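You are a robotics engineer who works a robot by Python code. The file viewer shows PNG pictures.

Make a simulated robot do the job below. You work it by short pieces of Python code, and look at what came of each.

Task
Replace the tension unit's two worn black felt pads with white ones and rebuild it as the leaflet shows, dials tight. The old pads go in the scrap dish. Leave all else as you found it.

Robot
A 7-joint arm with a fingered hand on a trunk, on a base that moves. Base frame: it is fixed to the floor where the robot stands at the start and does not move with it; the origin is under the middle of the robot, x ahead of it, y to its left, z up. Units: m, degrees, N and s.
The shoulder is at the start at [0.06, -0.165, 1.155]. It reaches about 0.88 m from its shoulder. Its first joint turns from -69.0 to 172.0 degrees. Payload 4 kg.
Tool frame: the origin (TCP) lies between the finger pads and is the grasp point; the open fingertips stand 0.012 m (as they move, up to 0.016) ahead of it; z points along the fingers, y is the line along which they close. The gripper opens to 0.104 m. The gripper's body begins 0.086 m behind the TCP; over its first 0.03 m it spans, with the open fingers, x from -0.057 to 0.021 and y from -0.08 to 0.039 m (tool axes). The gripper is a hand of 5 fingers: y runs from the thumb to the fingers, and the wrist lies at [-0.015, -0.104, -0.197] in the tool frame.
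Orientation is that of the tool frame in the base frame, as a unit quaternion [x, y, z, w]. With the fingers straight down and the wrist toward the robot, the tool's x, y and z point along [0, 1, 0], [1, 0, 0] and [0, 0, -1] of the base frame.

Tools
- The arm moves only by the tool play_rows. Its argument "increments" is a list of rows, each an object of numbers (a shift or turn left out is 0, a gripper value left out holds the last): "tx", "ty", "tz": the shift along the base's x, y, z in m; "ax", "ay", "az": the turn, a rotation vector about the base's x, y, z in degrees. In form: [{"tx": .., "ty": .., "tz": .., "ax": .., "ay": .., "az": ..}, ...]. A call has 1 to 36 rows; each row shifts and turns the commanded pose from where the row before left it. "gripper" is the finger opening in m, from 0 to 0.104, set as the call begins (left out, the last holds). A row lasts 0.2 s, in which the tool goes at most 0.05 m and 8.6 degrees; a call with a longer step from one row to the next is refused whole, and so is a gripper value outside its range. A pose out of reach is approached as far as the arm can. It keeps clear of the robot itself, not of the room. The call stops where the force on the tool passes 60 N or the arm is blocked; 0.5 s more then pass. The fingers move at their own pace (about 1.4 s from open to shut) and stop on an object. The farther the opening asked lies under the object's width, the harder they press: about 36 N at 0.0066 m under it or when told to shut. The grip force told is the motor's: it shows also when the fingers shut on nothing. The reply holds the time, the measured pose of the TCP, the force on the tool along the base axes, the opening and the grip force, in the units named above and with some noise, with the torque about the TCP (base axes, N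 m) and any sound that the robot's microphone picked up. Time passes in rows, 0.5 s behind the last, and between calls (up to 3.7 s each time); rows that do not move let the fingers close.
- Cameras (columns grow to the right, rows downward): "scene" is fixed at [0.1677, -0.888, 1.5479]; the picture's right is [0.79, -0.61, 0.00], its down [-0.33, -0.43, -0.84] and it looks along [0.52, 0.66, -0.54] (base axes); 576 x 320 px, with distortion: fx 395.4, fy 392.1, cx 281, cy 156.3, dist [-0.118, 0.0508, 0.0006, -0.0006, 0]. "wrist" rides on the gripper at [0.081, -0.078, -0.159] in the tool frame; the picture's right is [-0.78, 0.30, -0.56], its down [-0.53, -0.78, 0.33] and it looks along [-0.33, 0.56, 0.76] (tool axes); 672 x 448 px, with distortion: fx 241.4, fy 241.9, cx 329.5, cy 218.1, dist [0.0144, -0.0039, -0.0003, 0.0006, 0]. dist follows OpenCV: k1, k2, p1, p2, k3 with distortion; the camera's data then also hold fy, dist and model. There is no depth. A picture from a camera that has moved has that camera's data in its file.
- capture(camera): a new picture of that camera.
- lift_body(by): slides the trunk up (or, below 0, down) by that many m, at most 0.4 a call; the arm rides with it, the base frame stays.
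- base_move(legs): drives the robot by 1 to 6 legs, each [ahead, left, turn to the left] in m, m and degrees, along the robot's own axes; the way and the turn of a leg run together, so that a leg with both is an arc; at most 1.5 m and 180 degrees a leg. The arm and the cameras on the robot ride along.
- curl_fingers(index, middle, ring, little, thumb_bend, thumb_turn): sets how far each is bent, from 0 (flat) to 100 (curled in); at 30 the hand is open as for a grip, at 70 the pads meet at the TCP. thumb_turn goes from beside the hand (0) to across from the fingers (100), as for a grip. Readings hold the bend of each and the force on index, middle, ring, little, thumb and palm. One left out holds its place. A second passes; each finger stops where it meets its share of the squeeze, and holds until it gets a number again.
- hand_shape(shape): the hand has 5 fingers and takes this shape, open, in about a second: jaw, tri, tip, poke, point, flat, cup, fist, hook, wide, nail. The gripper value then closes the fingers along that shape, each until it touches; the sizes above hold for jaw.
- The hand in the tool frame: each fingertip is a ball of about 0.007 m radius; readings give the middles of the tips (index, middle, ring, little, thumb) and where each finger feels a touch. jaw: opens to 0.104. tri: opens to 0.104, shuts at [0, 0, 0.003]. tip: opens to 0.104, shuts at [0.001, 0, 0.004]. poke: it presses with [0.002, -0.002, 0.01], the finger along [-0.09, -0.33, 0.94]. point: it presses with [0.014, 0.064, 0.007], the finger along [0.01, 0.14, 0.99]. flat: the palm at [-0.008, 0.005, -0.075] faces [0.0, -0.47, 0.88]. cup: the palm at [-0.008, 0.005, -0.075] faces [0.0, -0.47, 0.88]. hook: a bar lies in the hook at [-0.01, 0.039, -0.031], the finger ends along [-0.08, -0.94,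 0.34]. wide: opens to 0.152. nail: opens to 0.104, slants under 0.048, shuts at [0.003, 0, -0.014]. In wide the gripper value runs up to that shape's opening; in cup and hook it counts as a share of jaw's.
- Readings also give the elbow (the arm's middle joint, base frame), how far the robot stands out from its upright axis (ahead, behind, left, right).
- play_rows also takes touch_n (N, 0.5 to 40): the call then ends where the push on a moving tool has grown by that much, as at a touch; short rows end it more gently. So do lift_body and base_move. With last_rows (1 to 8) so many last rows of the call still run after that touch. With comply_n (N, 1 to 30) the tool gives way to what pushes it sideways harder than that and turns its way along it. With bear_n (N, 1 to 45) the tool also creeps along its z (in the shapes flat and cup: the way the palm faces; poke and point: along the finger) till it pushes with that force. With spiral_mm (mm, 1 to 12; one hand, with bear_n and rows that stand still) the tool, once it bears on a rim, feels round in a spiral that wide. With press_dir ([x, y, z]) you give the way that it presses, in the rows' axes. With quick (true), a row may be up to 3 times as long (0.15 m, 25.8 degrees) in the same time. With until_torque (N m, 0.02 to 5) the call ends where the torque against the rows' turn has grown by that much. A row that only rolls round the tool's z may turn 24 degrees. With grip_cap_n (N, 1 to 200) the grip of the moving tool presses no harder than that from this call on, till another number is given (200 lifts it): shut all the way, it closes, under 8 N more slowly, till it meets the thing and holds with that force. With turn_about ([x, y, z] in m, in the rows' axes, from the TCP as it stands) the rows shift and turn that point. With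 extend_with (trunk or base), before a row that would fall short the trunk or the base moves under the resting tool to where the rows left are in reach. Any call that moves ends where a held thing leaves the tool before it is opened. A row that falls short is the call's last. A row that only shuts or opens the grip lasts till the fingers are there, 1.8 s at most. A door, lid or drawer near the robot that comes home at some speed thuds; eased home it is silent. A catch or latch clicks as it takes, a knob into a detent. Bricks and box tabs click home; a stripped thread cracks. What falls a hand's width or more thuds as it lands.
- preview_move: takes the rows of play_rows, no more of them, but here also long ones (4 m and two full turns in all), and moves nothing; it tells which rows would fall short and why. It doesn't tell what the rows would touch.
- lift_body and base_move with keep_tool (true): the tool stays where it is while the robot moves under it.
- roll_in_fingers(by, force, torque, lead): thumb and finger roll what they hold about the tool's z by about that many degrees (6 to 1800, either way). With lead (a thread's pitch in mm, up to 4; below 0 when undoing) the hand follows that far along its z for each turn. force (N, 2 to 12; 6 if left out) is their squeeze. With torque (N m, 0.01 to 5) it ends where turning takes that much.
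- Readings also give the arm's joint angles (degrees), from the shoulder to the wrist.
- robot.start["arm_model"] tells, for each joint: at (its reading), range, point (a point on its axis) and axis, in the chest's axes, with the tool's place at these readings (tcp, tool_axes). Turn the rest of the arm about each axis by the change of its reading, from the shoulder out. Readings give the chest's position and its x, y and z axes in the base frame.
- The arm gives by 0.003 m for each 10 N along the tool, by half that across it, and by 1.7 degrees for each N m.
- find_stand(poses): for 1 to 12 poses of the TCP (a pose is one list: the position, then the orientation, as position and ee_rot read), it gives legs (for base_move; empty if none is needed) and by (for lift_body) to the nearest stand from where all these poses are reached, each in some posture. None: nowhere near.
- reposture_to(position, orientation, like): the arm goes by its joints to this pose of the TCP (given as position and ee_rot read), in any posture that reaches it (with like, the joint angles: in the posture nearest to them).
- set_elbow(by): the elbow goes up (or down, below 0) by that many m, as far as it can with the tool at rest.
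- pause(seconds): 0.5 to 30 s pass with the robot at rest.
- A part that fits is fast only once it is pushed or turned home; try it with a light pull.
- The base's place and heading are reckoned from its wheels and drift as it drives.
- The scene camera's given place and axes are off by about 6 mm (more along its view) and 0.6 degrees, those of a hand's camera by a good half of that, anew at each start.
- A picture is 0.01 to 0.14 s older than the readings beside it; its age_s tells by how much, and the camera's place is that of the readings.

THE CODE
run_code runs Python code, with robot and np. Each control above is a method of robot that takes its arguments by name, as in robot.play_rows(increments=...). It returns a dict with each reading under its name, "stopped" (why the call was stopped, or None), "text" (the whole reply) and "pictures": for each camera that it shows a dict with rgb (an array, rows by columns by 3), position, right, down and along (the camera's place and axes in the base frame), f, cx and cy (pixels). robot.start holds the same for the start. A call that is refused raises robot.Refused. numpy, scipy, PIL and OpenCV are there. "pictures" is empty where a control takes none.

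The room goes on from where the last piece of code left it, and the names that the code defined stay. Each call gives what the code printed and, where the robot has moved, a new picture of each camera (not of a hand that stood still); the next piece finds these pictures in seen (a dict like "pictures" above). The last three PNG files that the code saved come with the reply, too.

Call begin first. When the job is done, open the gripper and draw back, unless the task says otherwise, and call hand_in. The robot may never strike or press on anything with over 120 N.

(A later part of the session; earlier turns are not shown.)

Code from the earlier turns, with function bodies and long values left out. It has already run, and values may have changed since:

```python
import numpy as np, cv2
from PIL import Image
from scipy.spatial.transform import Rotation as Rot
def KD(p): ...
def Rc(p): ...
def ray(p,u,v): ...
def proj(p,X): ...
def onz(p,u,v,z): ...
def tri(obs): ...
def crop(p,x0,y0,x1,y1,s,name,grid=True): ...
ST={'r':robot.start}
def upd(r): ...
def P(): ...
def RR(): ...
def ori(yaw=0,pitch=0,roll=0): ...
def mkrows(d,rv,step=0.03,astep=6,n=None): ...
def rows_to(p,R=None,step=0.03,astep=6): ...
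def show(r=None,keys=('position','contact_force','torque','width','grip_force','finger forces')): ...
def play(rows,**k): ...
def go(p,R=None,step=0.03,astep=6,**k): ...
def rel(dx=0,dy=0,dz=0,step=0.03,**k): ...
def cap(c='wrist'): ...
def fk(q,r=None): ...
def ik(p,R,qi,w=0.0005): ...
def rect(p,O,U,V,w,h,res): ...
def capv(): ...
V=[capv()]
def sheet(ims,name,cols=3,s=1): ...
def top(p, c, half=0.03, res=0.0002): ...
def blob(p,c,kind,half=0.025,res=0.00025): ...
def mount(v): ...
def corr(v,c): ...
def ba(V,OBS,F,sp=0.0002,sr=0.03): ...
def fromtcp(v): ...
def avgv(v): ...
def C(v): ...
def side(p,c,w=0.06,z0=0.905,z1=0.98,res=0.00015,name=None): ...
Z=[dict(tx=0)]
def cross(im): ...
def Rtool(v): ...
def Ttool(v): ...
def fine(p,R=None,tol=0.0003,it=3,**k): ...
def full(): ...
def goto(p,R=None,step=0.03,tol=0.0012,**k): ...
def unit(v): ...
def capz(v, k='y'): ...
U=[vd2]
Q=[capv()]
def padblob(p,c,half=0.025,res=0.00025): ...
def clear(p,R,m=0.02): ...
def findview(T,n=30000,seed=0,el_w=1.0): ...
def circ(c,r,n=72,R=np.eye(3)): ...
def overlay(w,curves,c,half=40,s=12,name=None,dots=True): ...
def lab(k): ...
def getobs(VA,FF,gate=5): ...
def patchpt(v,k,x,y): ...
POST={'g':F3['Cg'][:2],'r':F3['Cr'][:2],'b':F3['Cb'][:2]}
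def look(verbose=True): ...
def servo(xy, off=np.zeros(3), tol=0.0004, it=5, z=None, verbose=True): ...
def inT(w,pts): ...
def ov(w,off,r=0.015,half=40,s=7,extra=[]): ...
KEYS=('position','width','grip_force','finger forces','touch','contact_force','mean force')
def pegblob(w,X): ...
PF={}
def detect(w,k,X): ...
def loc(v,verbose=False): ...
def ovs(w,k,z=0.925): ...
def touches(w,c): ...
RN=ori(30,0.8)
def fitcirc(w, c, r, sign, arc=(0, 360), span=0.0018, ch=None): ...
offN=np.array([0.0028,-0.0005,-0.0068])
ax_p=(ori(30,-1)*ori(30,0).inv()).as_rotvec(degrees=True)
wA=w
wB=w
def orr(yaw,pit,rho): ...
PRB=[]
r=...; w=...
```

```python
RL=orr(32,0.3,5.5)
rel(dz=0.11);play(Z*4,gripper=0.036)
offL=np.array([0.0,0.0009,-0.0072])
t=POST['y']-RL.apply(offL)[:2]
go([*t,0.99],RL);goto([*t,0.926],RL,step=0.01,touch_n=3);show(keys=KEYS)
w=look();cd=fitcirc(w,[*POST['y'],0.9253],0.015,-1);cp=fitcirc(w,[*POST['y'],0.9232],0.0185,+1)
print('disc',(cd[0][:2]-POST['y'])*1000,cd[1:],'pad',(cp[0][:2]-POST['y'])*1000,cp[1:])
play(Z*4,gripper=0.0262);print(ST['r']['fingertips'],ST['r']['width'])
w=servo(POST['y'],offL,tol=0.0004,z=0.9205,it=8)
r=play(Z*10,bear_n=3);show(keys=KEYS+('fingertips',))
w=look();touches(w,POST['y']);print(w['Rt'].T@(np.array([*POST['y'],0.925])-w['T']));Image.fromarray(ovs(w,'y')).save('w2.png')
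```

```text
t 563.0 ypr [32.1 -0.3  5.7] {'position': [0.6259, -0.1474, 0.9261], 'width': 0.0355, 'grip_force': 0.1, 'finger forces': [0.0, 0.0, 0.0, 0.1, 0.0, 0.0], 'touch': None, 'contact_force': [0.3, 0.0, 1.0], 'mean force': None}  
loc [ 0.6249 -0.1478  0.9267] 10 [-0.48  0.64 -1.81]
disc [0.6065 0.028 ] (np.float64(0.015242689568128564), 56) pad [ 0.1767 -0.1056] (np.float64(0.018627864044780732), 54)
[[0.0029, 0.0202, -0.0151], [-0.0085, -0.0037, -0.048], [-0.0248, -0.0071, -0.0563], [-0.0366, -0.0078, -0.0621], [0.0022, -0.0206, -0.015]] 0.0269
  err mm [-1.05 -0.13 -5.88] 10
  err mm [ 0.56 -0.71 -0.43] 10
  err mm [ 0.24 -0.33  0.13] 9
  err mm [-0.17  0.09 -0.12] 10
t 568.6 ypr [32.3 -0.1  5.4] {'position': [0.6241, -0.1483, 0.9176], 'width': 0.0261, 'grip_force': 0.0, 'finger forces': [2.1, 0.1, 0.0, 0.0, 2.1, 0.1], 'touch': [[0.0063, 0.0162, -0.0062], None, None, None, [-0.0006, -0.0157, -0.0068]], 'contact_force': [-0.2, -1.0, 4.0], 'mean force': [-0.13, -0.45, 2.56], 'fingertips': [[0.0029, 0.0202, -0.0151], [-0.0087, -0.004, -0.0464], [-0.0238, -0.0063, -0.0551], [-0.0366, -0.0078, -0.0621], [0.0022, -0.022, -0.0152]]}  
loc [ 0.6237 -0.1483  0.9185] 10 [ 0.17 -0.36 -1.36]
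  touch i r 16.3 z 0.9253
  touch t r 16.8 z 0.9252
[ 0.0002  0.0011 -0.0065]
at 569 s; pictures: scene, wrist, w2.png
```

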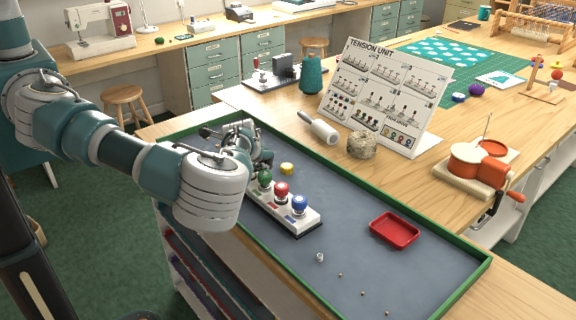

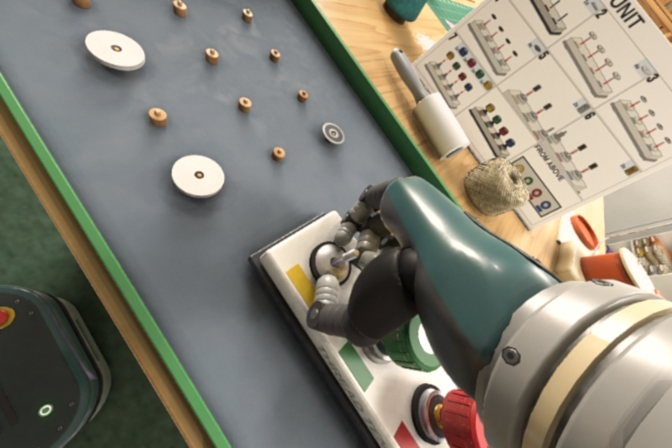

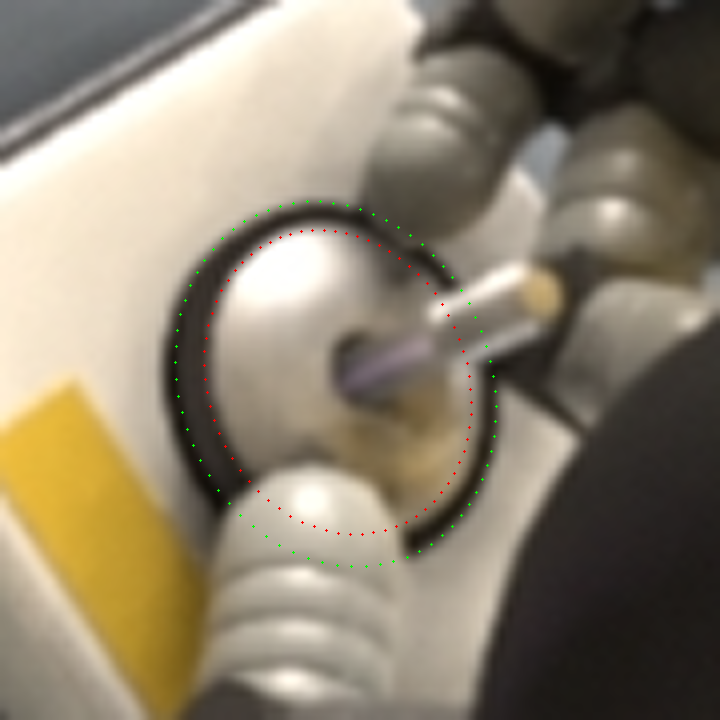

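```python
r=play(Z*10,gripper=0.0,grip_cap_n=5,bear_n=3);show(keys=KEYS+('fingertips',))
w0=look();touches(w0,POST['y']);offD=w0['Rt'].T@(np.array([*POST['y'],0.9255])-w0['T']);print(offD)
sheet([ovs(w,'y'),ovs(w0,'y')],'w2.png',cols=2)
```

```text
t 570.8 ypr [32.   0.   5.5] {'position': [0.6243, -0.1483, 0.9178], 'width': 0.0234, 'grip_force': 5.1, 'finger forces': [5.7, 0.0, 0.1, 0.0, 6.0, 0.0], 'touch': [[0.0, 0.0139, -0.0079], None, None, None, [-0.0005, -0.0146, -0.0068]], 'contact_force': [0.0, 0.1, 3.1], 'mean force': [0.17, -0.08, 2.97], 'fingertips': [[0.0026, 0.0185, -0.0136], [-0.0091, -0.0033, -0.0575], [-0.025, -0.0063, -0.0628], [-0.0373, -0.0061, -0.0693], [0.0021, -0.0205, -0.014]]}  
loc [ 0.6239 -0.1484  0.9186] 10 [ 0.19 -0.35 -1.28]
  touch i r 13.0 z 0.9264
  touch t r 15.6 z 0.9253
[ 0.0004  0.0009 -0.0069]
at 571 s; pictures: scene, wrist, w2.png
```

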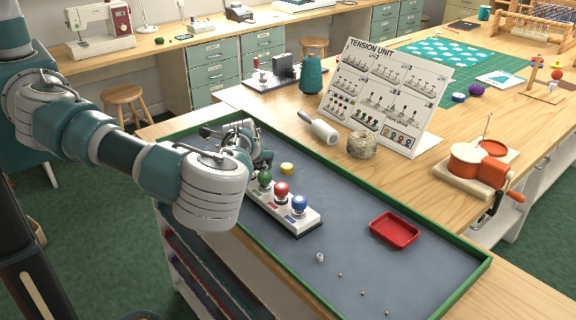

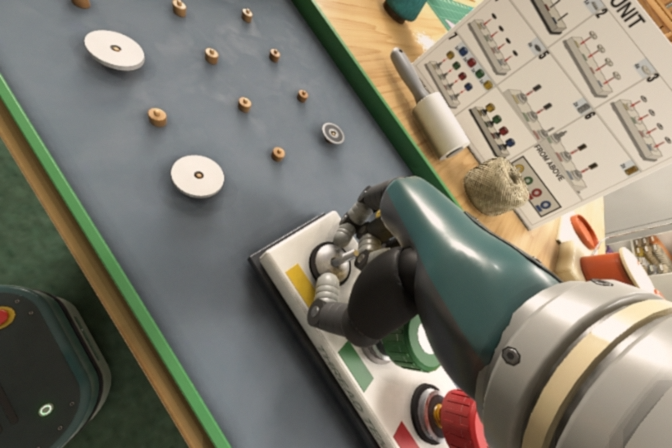

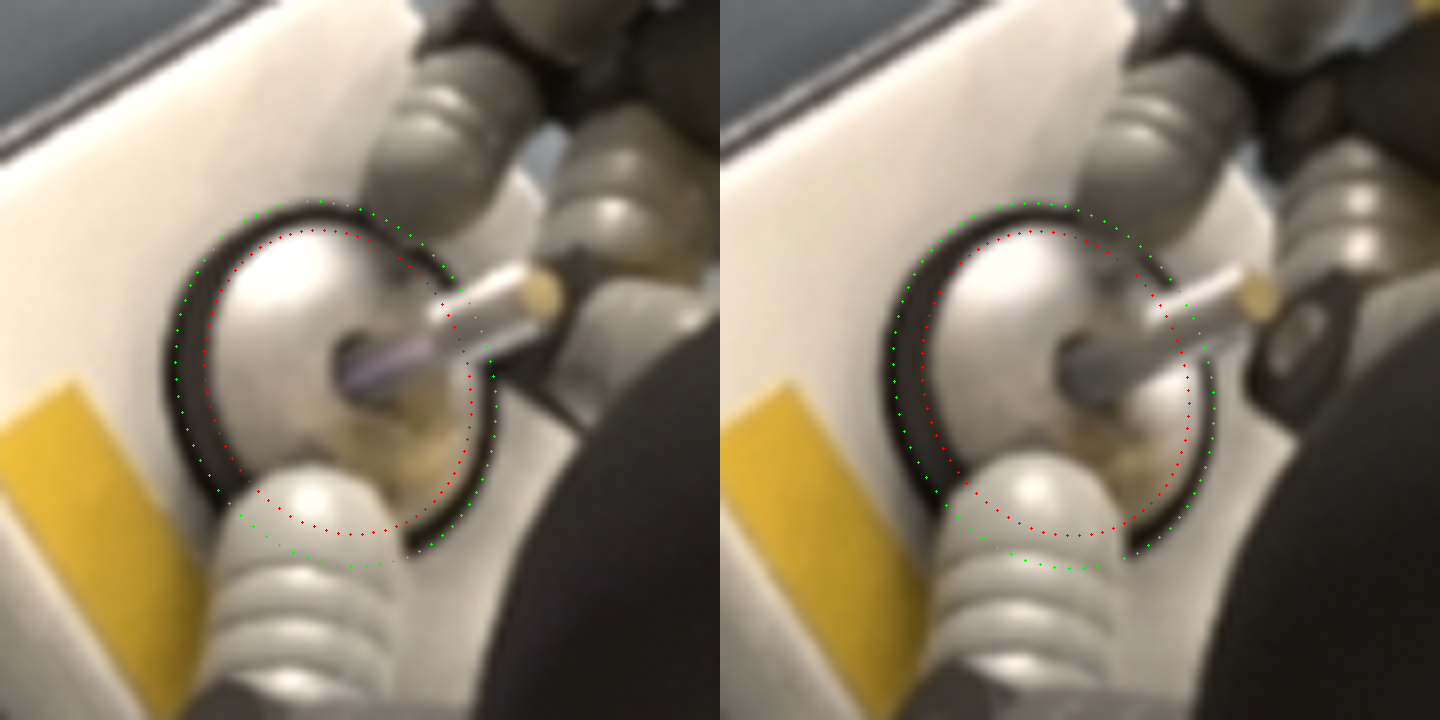

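```python
r=play([dict(tz=0.003)]*2+Z*2);show(keys=KEYS)
w1=look();sheet([ov(w0,offD,half=45,s=8),ov(w1,offD,half=45,s=8)],'w2.png',cols=2)
```

```text
t 571.7 ypr [32.   0.   5.5] {'position': [0.6249, -0.1483, 0.9222], 'width': 0.023, 'grip_force': 5.6, 'finger forces': [3.6, 0.0, 0.0, 0.0, 3.6, 0.0], 'touch': [[-0.0025, 0.0134, -0.0077], None, None, None, [0.0016, -0.0145, -0.0066]], 'contact_force': [1.2, 0.4, 0.0], 'mean force': [0.07, -0.12, 0.08]}  
loc [ 0.6237 -0.1486  0.9227] 11 [-0.16  0.13 -1.12]
at 572 s; pictures: scene, wrist, w2.png
```

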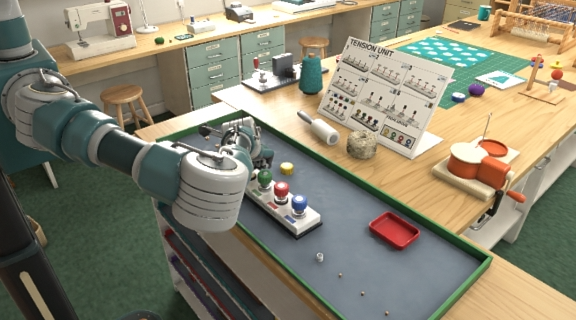

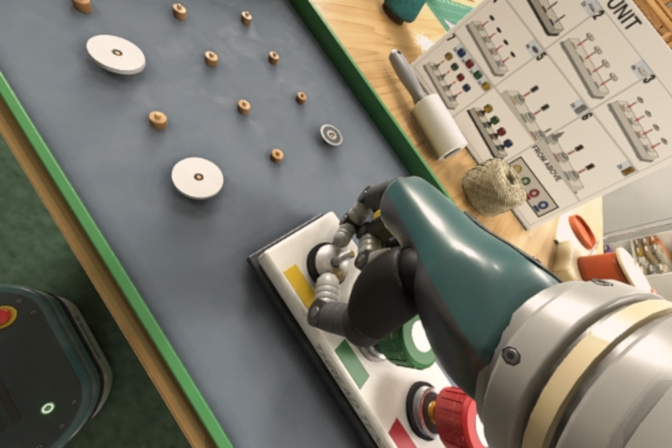

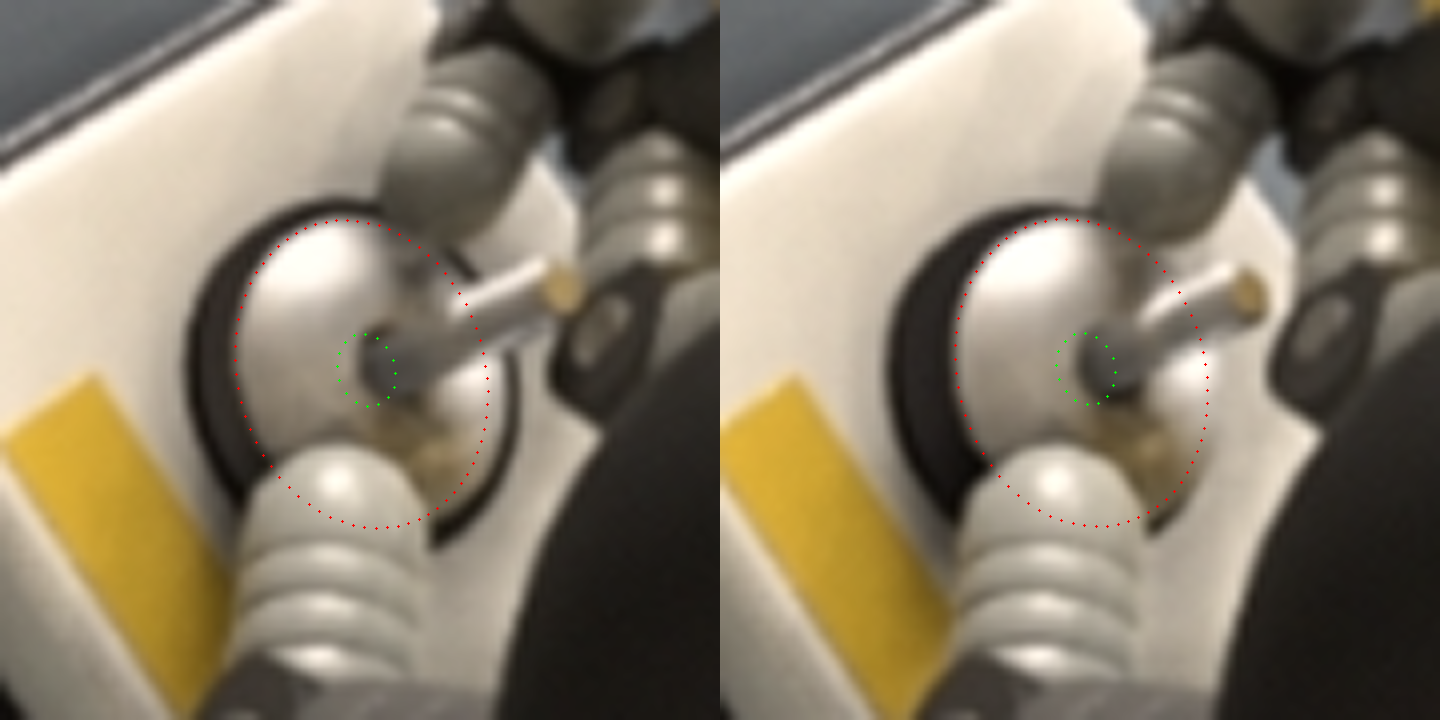

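```python
r=play([dict(tz=0.004)]*5+Z*2);show(keys=KEYS)
w1=look();i0=ov(w1,offD,half=45,s=8)
r=upd(robot.pause(seconds=3));show(keys=KEYS)
w2=look();sheet([i0,ov(w2,offD,half=45,s=8)],'w2.png',cols=2);print(inT(w2,offD)[0][:2]-POST['y'])
```

```text
t 573.2 ypr [32.   0.   5.5] {'position': [0.6231, -0.1474, 0.9425], 'width': 0.0229, 'grip_force': 5.0, 'finger forces': [3.6, 0.0, 0.1, 0.1, 3.7, 0.0], 'touch': [[-0.0016, 0.0145, -0.0076], None, None, None, [-0.0015, -0.0138, -0.0067]], 'contact_force': [0.5, 0.3, -0.4], 'mean force': [0.27, -0.71, -0.16]}  
loc [ 0.623  -0.1478  0.9432] 12 [ 1.22 -0.14 -0.31]
t 576.2 ypr [32.   0.   5.5] {'position': [0.6232, -0.1473, 0.9424], 'width': 0.0229, 'grip_force': 4.5, 'finger forces': [3.7, 0.0, 0.0, 0.1, 3.7, 0.1], 'touch': [[-0.0017, 0.0136, -0.008], None, None, None, [-0.0003, -0.0138, -0.0072]], 'contact_force': [0.3, -0.5, -0.7], 'mean force': [0.31, -0.54, 0.02]}  
loc [ 0.6231 -0.1477  0.9431] 13 [ 1.16 -0.2  -0.24]
[-0.0008  0.0007]
at 576 s; pictures: scene, wrist, w2.png
```

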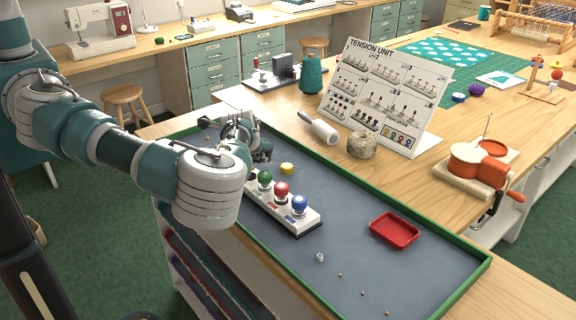

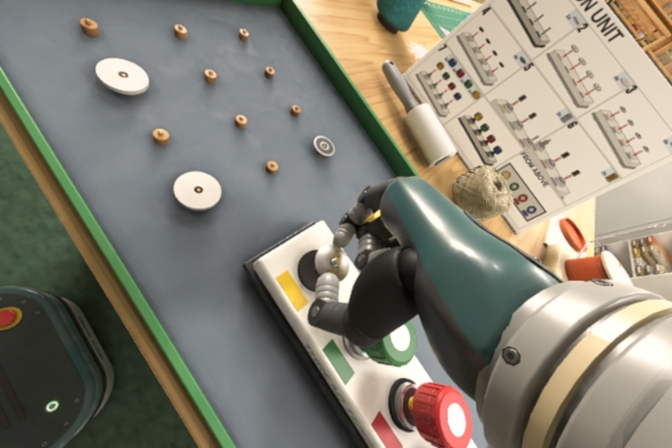

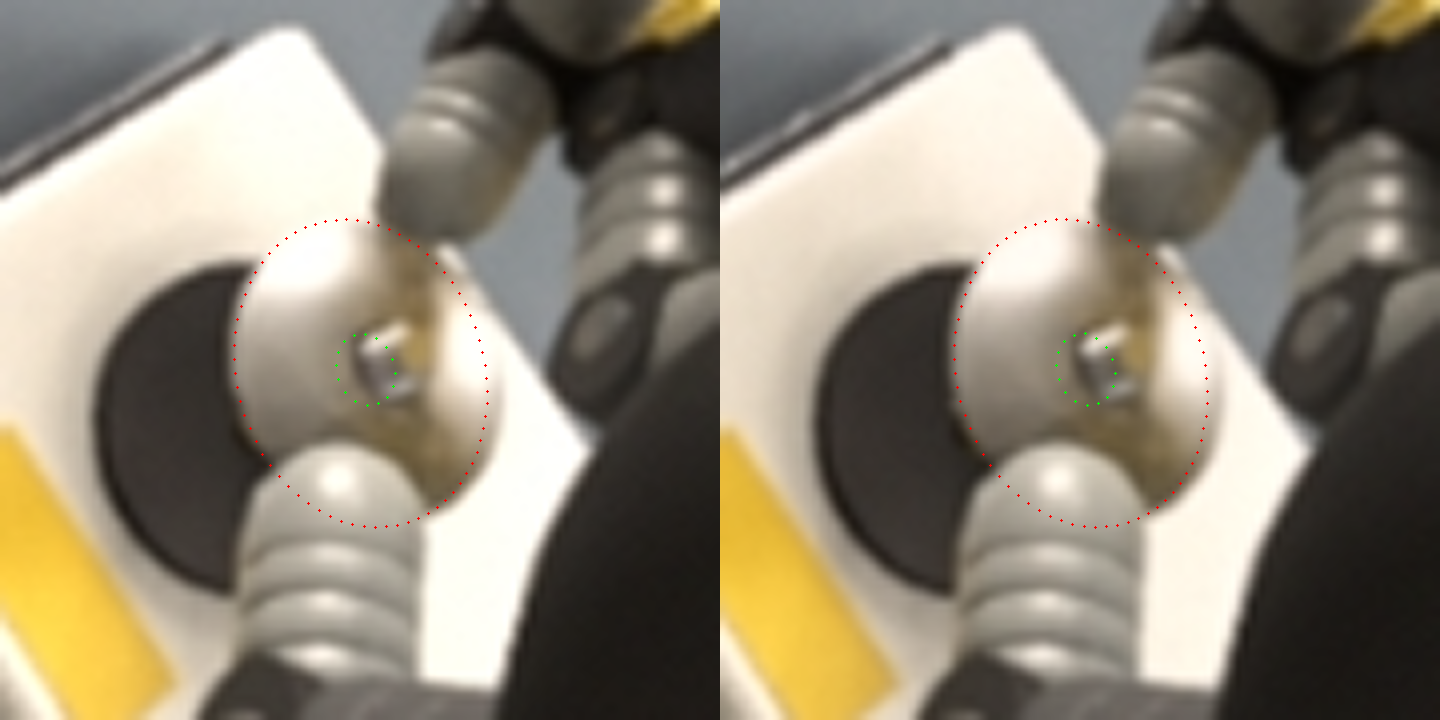

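```python
r=play([dict(tz=0.004)]*5+Z*2);show(keys=KEYS)
w1=look();i0=ov(w1,offD,half=45,s=8)
if not r['stopped']:
    c=PF['b0'];t=c[:2]-RL.apply(offD)[:2]
    r=go([t[0]-0.01,t[1]-0.035,0.962],step=0.01)
    r=go([*t,0.91],step=0.01);show(keys=KEYS)
w=look();sheet([i0,ov(w,offD,half=45,s=8,extra=[circ([*c[:2],0.9],0.0015,12)])],'w2.png',cols=2)
```

```text
t 577.7 ypr [32.   0.   5.5] {'position': [0.6233, -0.1494, 0.9638], 'width': 0.0229, 'grip_force': 4.8, 'finger forces': [4.1, 0.0, 0.1, 0.0, 4.2, 0.0], 'touch': [[-0.0017, 0.014, -0.0076], None, None, None, [0.0003, -0.0147, -0.0079]], 'contact_force': [-0.1, 0.4, 0.3], 'mean force': [-0.23, 0.07, 0.2]}  
loc [ 0.6229 -0.1497  0.9637] 12 [ 0.06 -0.16 -0.08]
t 581.8 ypr [32.2  0.2  5.5] {'position': [0.6607, -0.0315, 0.9122], 'width': 0.0224, 'grip_force': 5.0, 'finger forces': [4.2, 0.1, 0.0, 0.0, 4.3, 0.0], 'touch': [[-0.0019, 0.0143, -0.0079], None, None, None, [0.0002, -0.0136, -0.007]], 'contact_force': [0.5, -0.1, -0.7], 'mean force': None}  
loc [ 0.661  -0.0315  0.9109] 9 [ 0.05 -0.05 -0.06]
at 582 s; pictures: scene, wrist, w2.png
```

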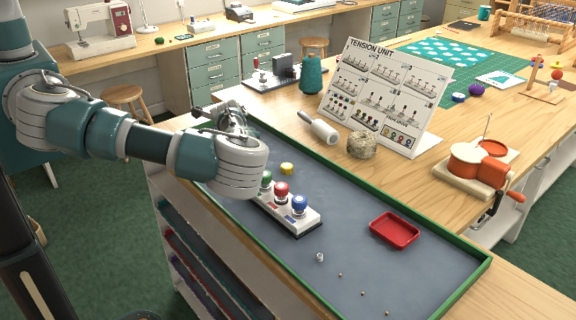

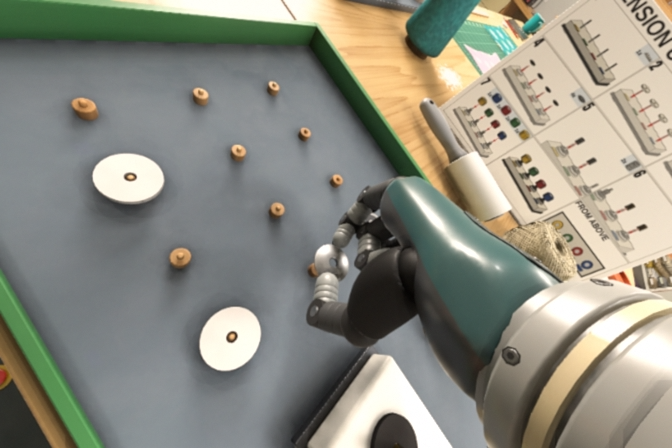

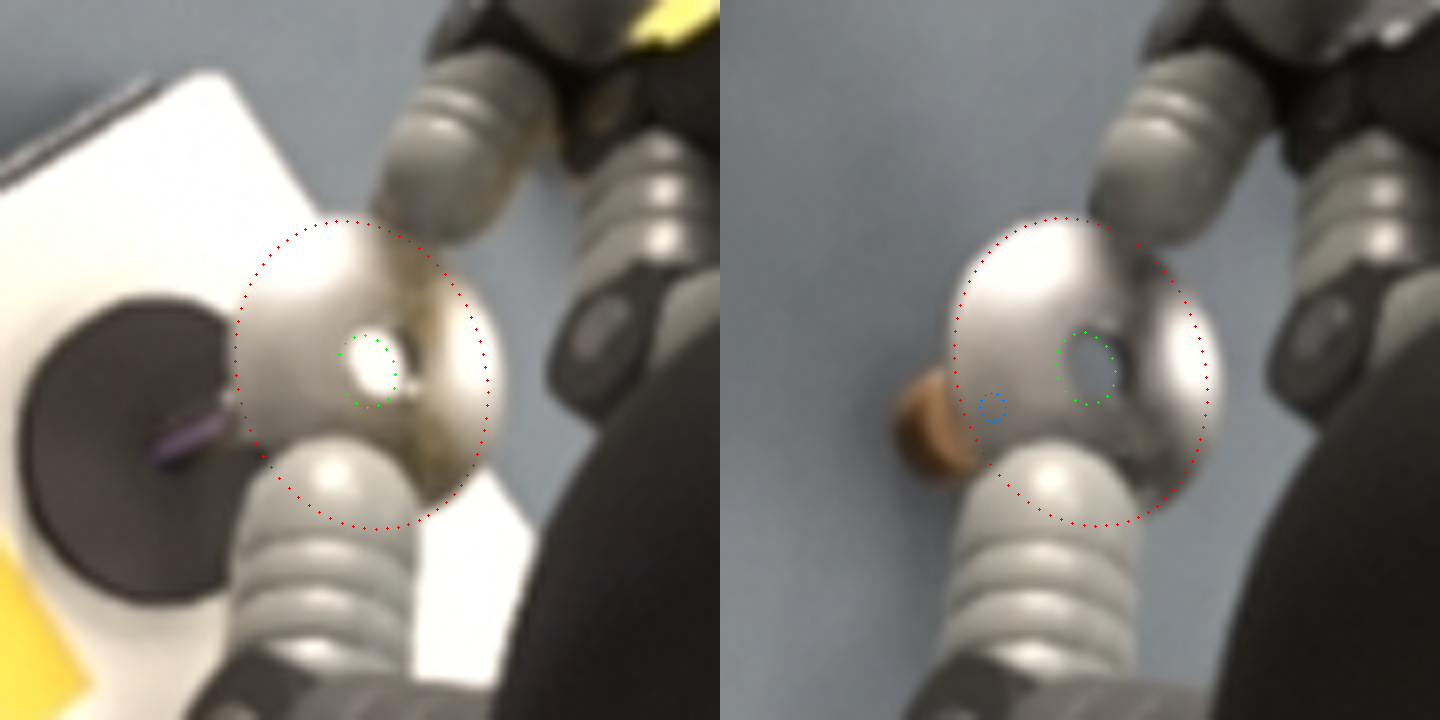

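```python
offD=np.array([-0.0002,0.001,-0.0069])
rel(dz=0.897-w['T'][2],step=0.005)
w=servo(c[:2],offD,tol=0.0006,z=0.896,it=5)
r=rel(dz=-0.0085,step=0.001,touch_n=1.5);show(keys=KEYS)
w=look();i0=ov(w,offD,s=8,extra=[circ([*c[:2],0.9],0.0015,12)]);print(inT(w,offD))
Image.fromarray(i0).save('w2.png')
```

```text
err mm [-1.68  1.21 -1.85] 9
  err mm [ 0.51 -0.03 -0.23] 9
t 585.9 ypr [32.1  0.1  5.4] {'position': [0.6607, -0.0304, 0.8879], 'width': 0.0227, 'grip_force': 4.7, 'finger forces': [4.6, 0.0, 0.0, 0.0, 4.9, 0.0], 'touch': [[-0.0022, 0.0137, -0.0073], None, None, None, [0.0001, -0.0135, -0.0081]], 'contact_force': [0.0, -0.1, 1.0], 'mean force': None} STOP: stopped in row 9: the force on the tool changed by as much as was asked; the commanded pose now lies on the row's line, as far along as the tool got
loc [ 0.6604 -0.0297  0.8877] 9 [-0.26 -0.69 -0.47]
[[ 0.6618 -0.0299  0.8945]]
at 586 s; pictures: scene, wrist, w2.png
```

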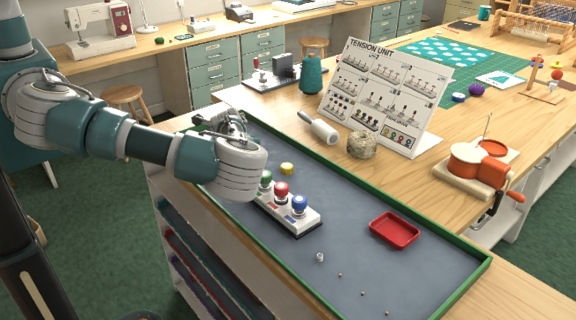

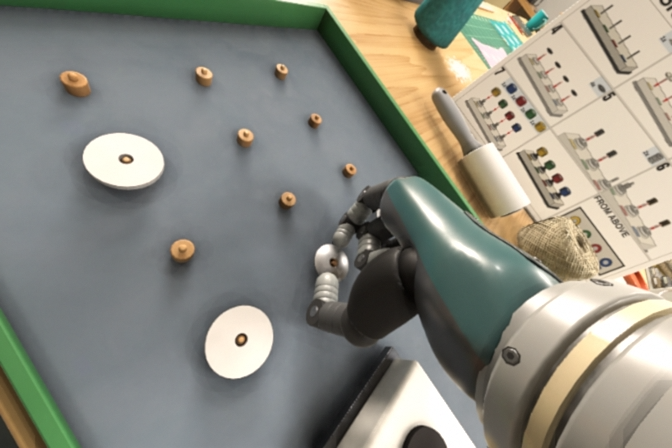

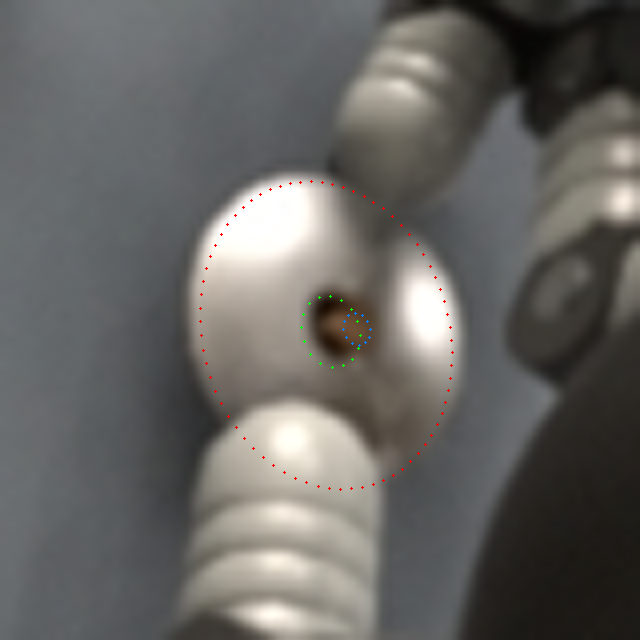

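```python
play(Z*6,gripper=0.04);rel(dz=0.025,step=0.008)
w=look();i0=overlay(w,[circ([*c[:2],0.896],0.015)],[*c[:2],0.899],40,8)
rel(dz=0.07)
RP=orr(30,0.5,2)
offP=np.array([0.0012,-0.0002,-0.007])
t=POST['y']-RP.apply(offP)[:2]
go([*t,0.985],RP);goto([*t,0.922],RP,step=0.01,touch_n=3);show(keys=KEYS)
w=servo(POST['y'],offP,tol=0.0005,z=0.9165,it=8)
r=play(Z*10,gripper=0.0,grip_cap_n=5);show(keys=KEYS+('fingertips',))
w0=look();touches(w0,POST['y']);offD=w0['Rt'].T@(np.array([*POST['y'],0.925])-w0['T']);print(offD)
i1=ov(w0,offD,0.018,s=8)
r=play([dict(tz=0.003)]*3+Z*2);show(keys=KEYS)
w1=look();sheet([i0,i1,ov(w1,offD,0.018,s=8)],'w2.png',cols=3)
```

```text
loc [ 0.6601 -0.0301  0.9127] 9 [-0.01  0.33 -0.26]
t 595.4 ypr [29.7 -0.6  1.8] {'position': [0.6266, -0.1469, 0.9225], 'width': 0.0407, 'grip_force': 0.1, 'finger forces': [0.0, 0.0, 0.1, 0.0, 0.1, 0.1], 'touch': None, 'contact_force': [0.2, 0.6, -0.2], 'mean force': None}  
  err mm [-0.47 -1.1  -6.1 ] 9
  err mm [0.91 0.73 0.39] 7
  err mm [-0.16  0.35 -0.12] 8
t 599.2 ypr [29.8 -0.4  2. ] {'position': [0.6257, -0.1485, 0.917], 'width': 0.027, 'grip_force': 5.2, 'finger forces': [6.5, 0.0, 0.1, 0.1, 7.1, 0.0], 'touch': [[-0.0018, 0.0169, -0.0075], None, None, None, [-0.0024, -0.0165, -0.007]], 'contact_force': [0.3, -1.0, 1.1], 'mean force': [0.13, -0.42, 0.69], 'fingertips': [[0.0025, 0.0206, -0.0131], [-0.01, -0.0028, -0.0567], [-0.0246, -0.0056, -0.0645], [-0.0367, -0.006, -0.069], [0.0026, -0.0233, -0.0144]]}  
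loc [ 0.6252 -0.1492  0.9164] 7 [0.19 0.73 0.05]
  touch i r 16.9 z 0.924
  touch t r 17.2 z 0.9232
[ 0.0014  0.0003 -0.0086]
t 600.3 ypr [29.8 -0.4  2. ] {'position': [0.6258, -0.1508, 0.9266], 'width': 0.0268, 'grip_force': 5.1, 'finger forces': [6.1, 0.0, 0.1, 0.0, 6.1, 0.0], 'touch': [[-0.002, 0.0166, -0.0069], None, None, None, [-0.0021, -0.0164, -0.0065]], 'contact_force': [-0.2, 0.2, -0.9], 'mean force': [-0.19, -0.04, -0.19]}  
loc [ 0.6258 -0.1503  0.9259] 9 [-0.31  0.51  0.19]
at 600 s; pictures: scene, wrist, w2.png
```

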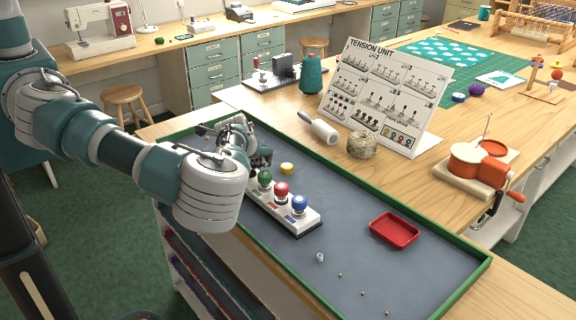

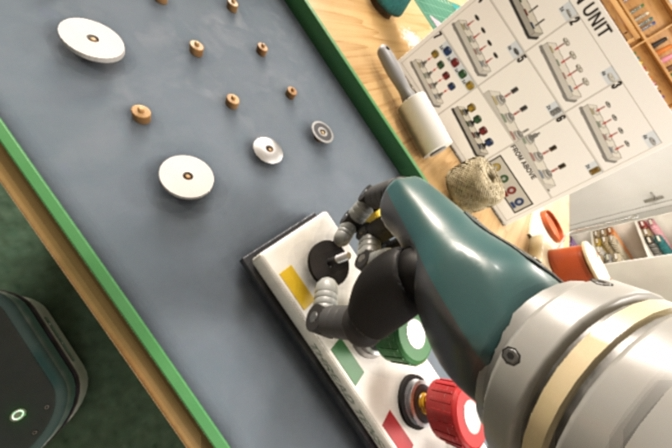

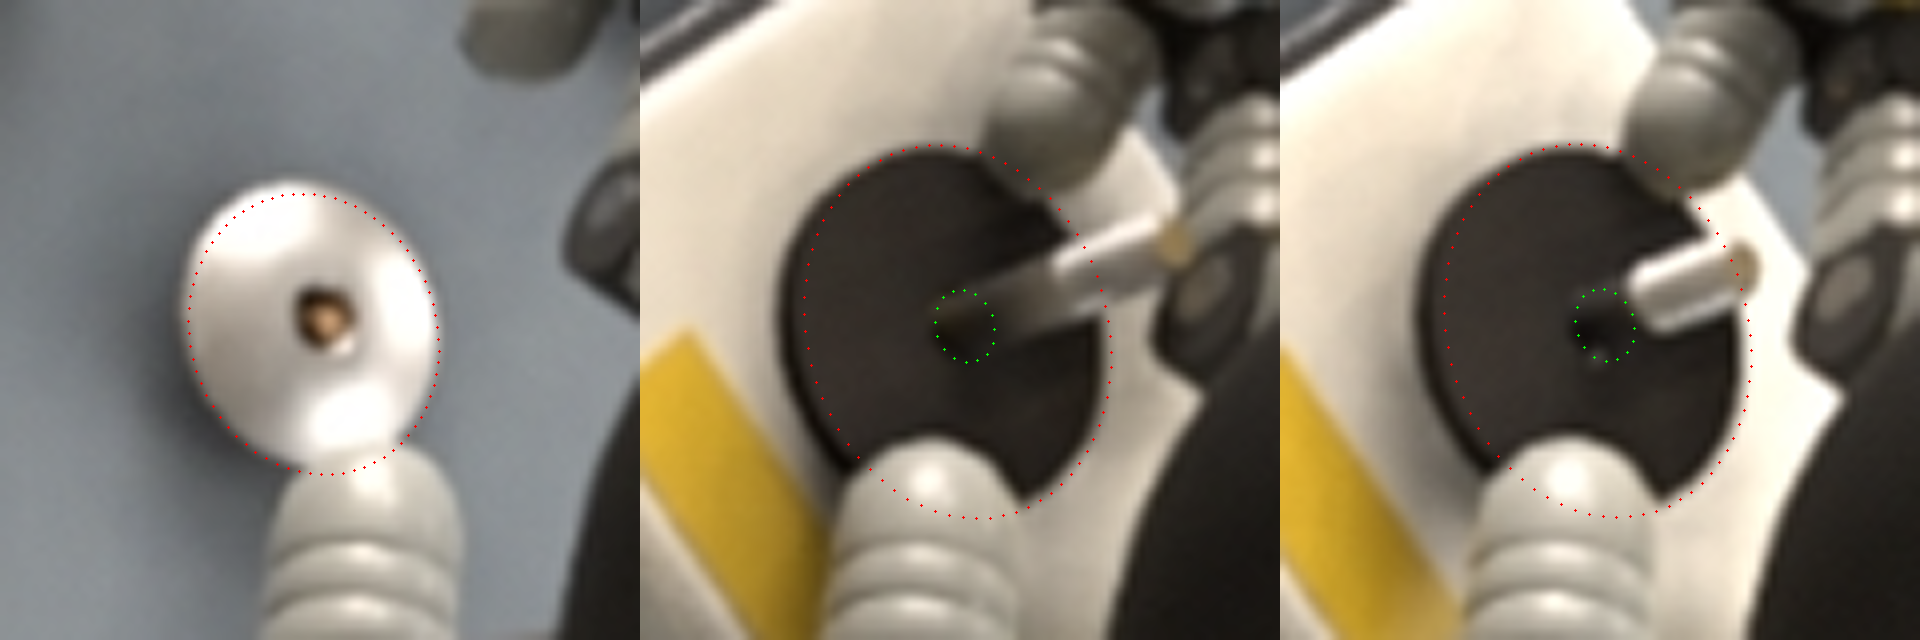

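```python
r=play([dict(tz=0.005)]*8+Z*2);show(keys=KEYS)
w1=look();Image.fromarray(ov(w1,offD,0.018,s=8)).save('w2.png')
print(tri([(C(Q[1]),270.5,133),(C(V[3]),277.5,666-448),(C(V[5]),1748-1344,822-448)]))
for uv in [(245,91),(314,127),(304,176),(226,139)]: print(onz(C(Q[1]),*uv,0.903))
```

```text
t 602.4 ypr [29.8 -0.6  1.8] {'position': [0.6256, -0.1498, 0.9647], 'width': 0.0267, 'grip_force': 5.3, 'finger forces': [6.3, 0.0, 0.0, 0.0, 6.4, 0.0], 'touch': [[-0.0024, 0.0158, -0.0071], None, None, None, [-0.0003, -0.0171, -0.007]], 'contact_force': [-0.4, -0.6, -1.1], 'mean force': [-0.43, 0.35, -0.08]}  
loc [ 0.6257 -0.1505  0.9646] 12 [ 0.48  0.11 -0.51]
(array([ 0.7835, -0.5071,  0.9005]), [0.0016, 0.0034, 0.0041])
[ 0.8263 -0.4661  0.903 ]
[ 0.8369 -0.5622  0.903 ]
[ 0.7442 -0.5559  0.903 ]
[ 0.7434 -0.4649  0.903 ]
at 602 s; pictures: scene, wrist, w2.png
```

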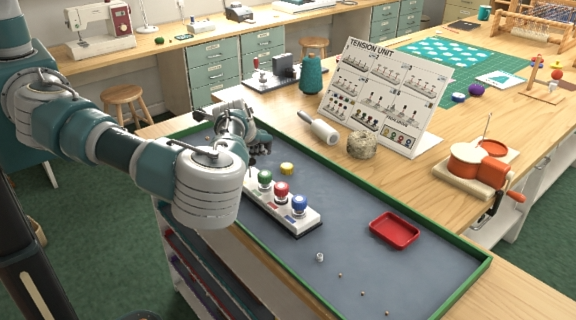

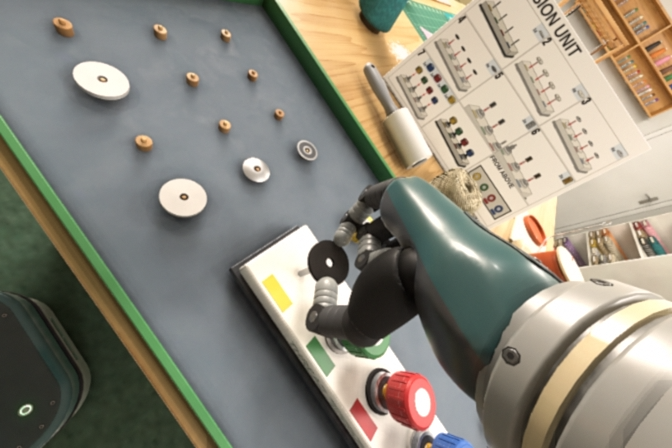

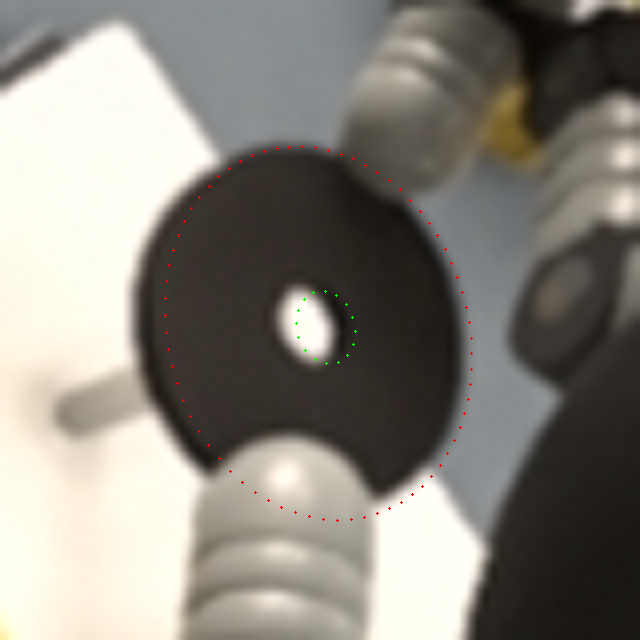

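```python
DISH=np.array([0.786,-0.512])
rel(dz=0.02,step=0.01)
go([0.73,-0.17,0.98],step=0.02)
RD=orr(5,0.5,2)
print(robot.preview_move(increments=rows_to([*DISH,0.92],RD))['text'][:200])
go([0.76,-0.40,0.96],orr(15,0.5,2),step=0.02);r=go([*DISH,0.93],RD,step=0.02);play(Z);show(keys=KEYS+('joint angles',))
w=look()
Image.fromarray(cross(top(w,[*DISH,0.903],0.08,0.0002))).save('w2.png')
```

```text
every row is in reach
fingertips at the last pose, as now bent (base frame): [[0.806, -0.506, 0.931], [0.783, -0.52, 0.974], [0.783, -0.536, 0.981], [0.783, -0.548, 0.985], [0.763, -0.509, 0.932]]
t 610.5 ypr [ 4.8 -0.6  1.9] {'position': [0.7864, -0.5116, 0.9298], 'width': 0.0267, 'grip_force': 5.1, 'finger forces': [5.1, 0.0, 0.1, 0.0, 5.1, 0.2], 'touch': [[-0.0017, 0.0157, -0.0079], None, None, None, [-0.0018, -0.0181, -0.0071]], 'contact_force': [0.1, -0.2, -0.3], 'mean force': [0.03, 0.19, -0.52], 'joint angles': [70.9, 60.7, -82.0, 48.1, 106.8, -42.7, -26.4]}  
loc [ 0.7866 -0.5119  0.9295] 0 [0. 0. 0.]
at 611 s; pictures: scene, wrist, w2.png
```

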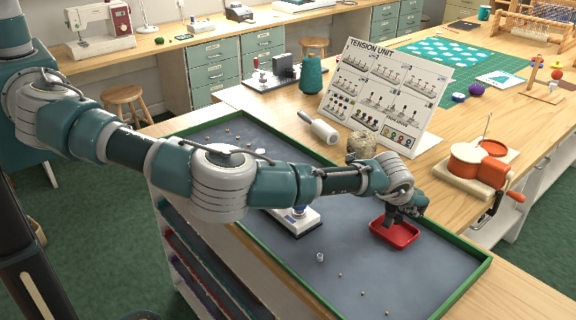

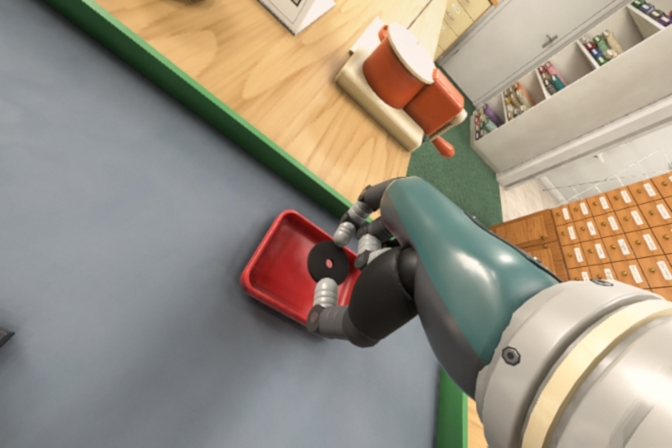

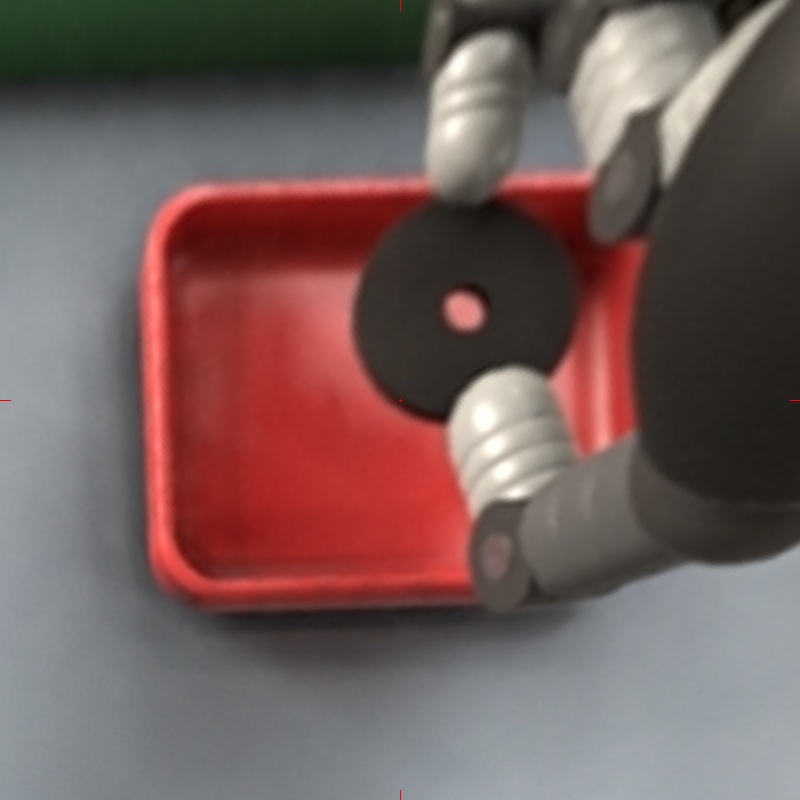

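```python
go([0.791,-0.531,0.905],step=0.008)
r=rel(dz=-0.019,step=0.0015,touch_n=1.5);show(keys=KEYS)
rel(dz=0.002)
play(Z*5,gripper=0.036);show(keys=KEYS)
rel(dz=0.05,step=0.01);w=look()
Image.fromarray(cross(top(w,[*DISH,0.893],0.08,0.0002))).save('w2.png')
```

```text
t 614.4 ypr [ 4.9 -0.7  1.9] {'position': [0.7909, -0.5301, 0.8979], 'width': 0.0257, 'grip_force': 5.1, 'finger forces': [6.8, 0.0, 0.1, 0.1, 5.4, 0.0], 'touch': [[-0.001, 0.0191, -0.0065], None, None, None, [-0.002, -0.0169, -0.0074]], 'contact_force': [-1.1, 0.1, 0.7], 'mean force': None} STOP: stopped in row 8: the force on the tool changed by as much as was asked; the commanded pose now lies on the row's line, as far along as the tool got
t 616.8 ypr [ 4.8 -0.6  1.9] {'position': [0.7906, -0.5315, 0.8996], 'width': 0.0365, 'grip_force': 0.0, 'finger forces': [0.1, 0.0, 0.0, 0.0, 0.0, 0.1], 'touch': None, 'contact_force': [0.5, 0.6, 0.0], 'mean force': [0.43, -0.08, 0.23]}  
loc [ 0.7911 -0.5312  0.9482] 0 [0. 0. 0.]
at 618 s; pictures: scene, wrist, w2.png
```

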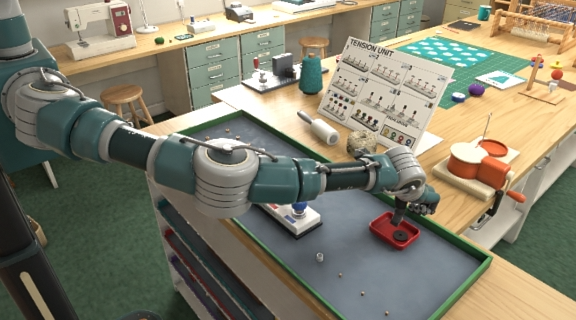

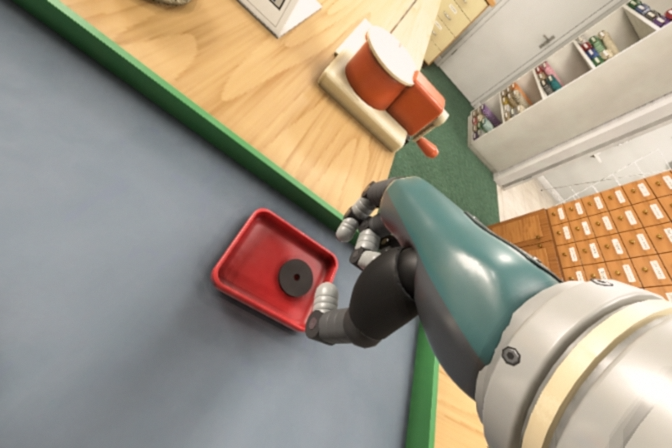

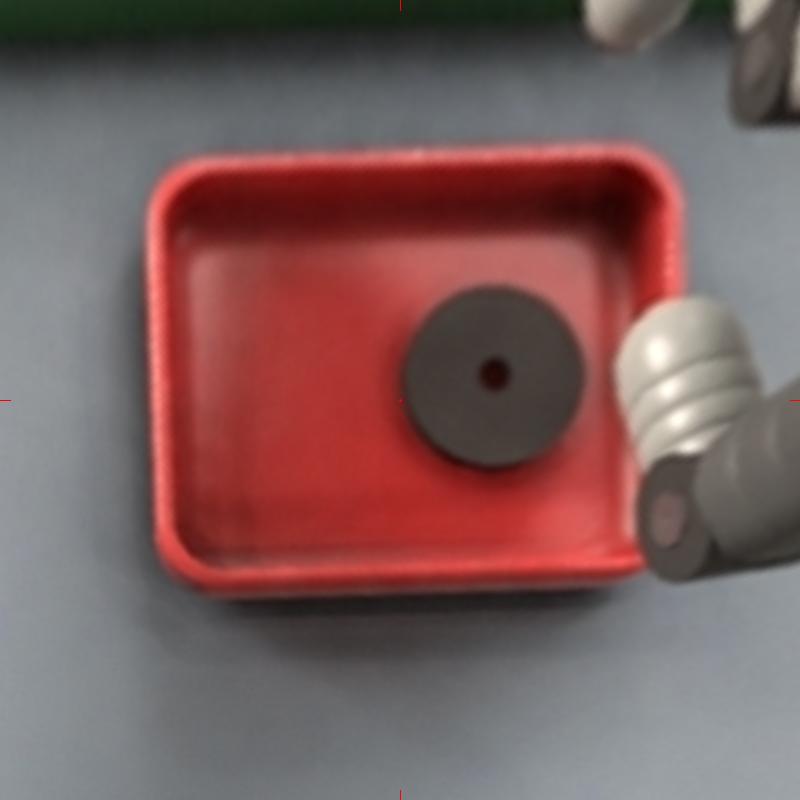

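```python
ims=[]
for v in (V[4],V[6],V[12],U[0]):
    ims.append(cross(top(C(v),[0.55,-0.06,0.91],0.07,0.00035)))
for v in (V[4],V[6],V[12],U[0]):
    ims.append(cross(top(C(v),[0.55,-0.06,0.887],0.07,0.00035)))
sheet(ims,'w2.png',cols=4)
print([v['position'] for v in (V[4],V[6],V[12],U[0])])
```

```text
[array([ 0.6136, -0.1887,  1.2716]), array([ 0.5263, -0.269 ,  1.1825]), array([ 0.5262, -0.0968,  1.1533]), array([ 0.7336, -0.1812,  1.1692])]
at 618 s; pictures: w2.png
```

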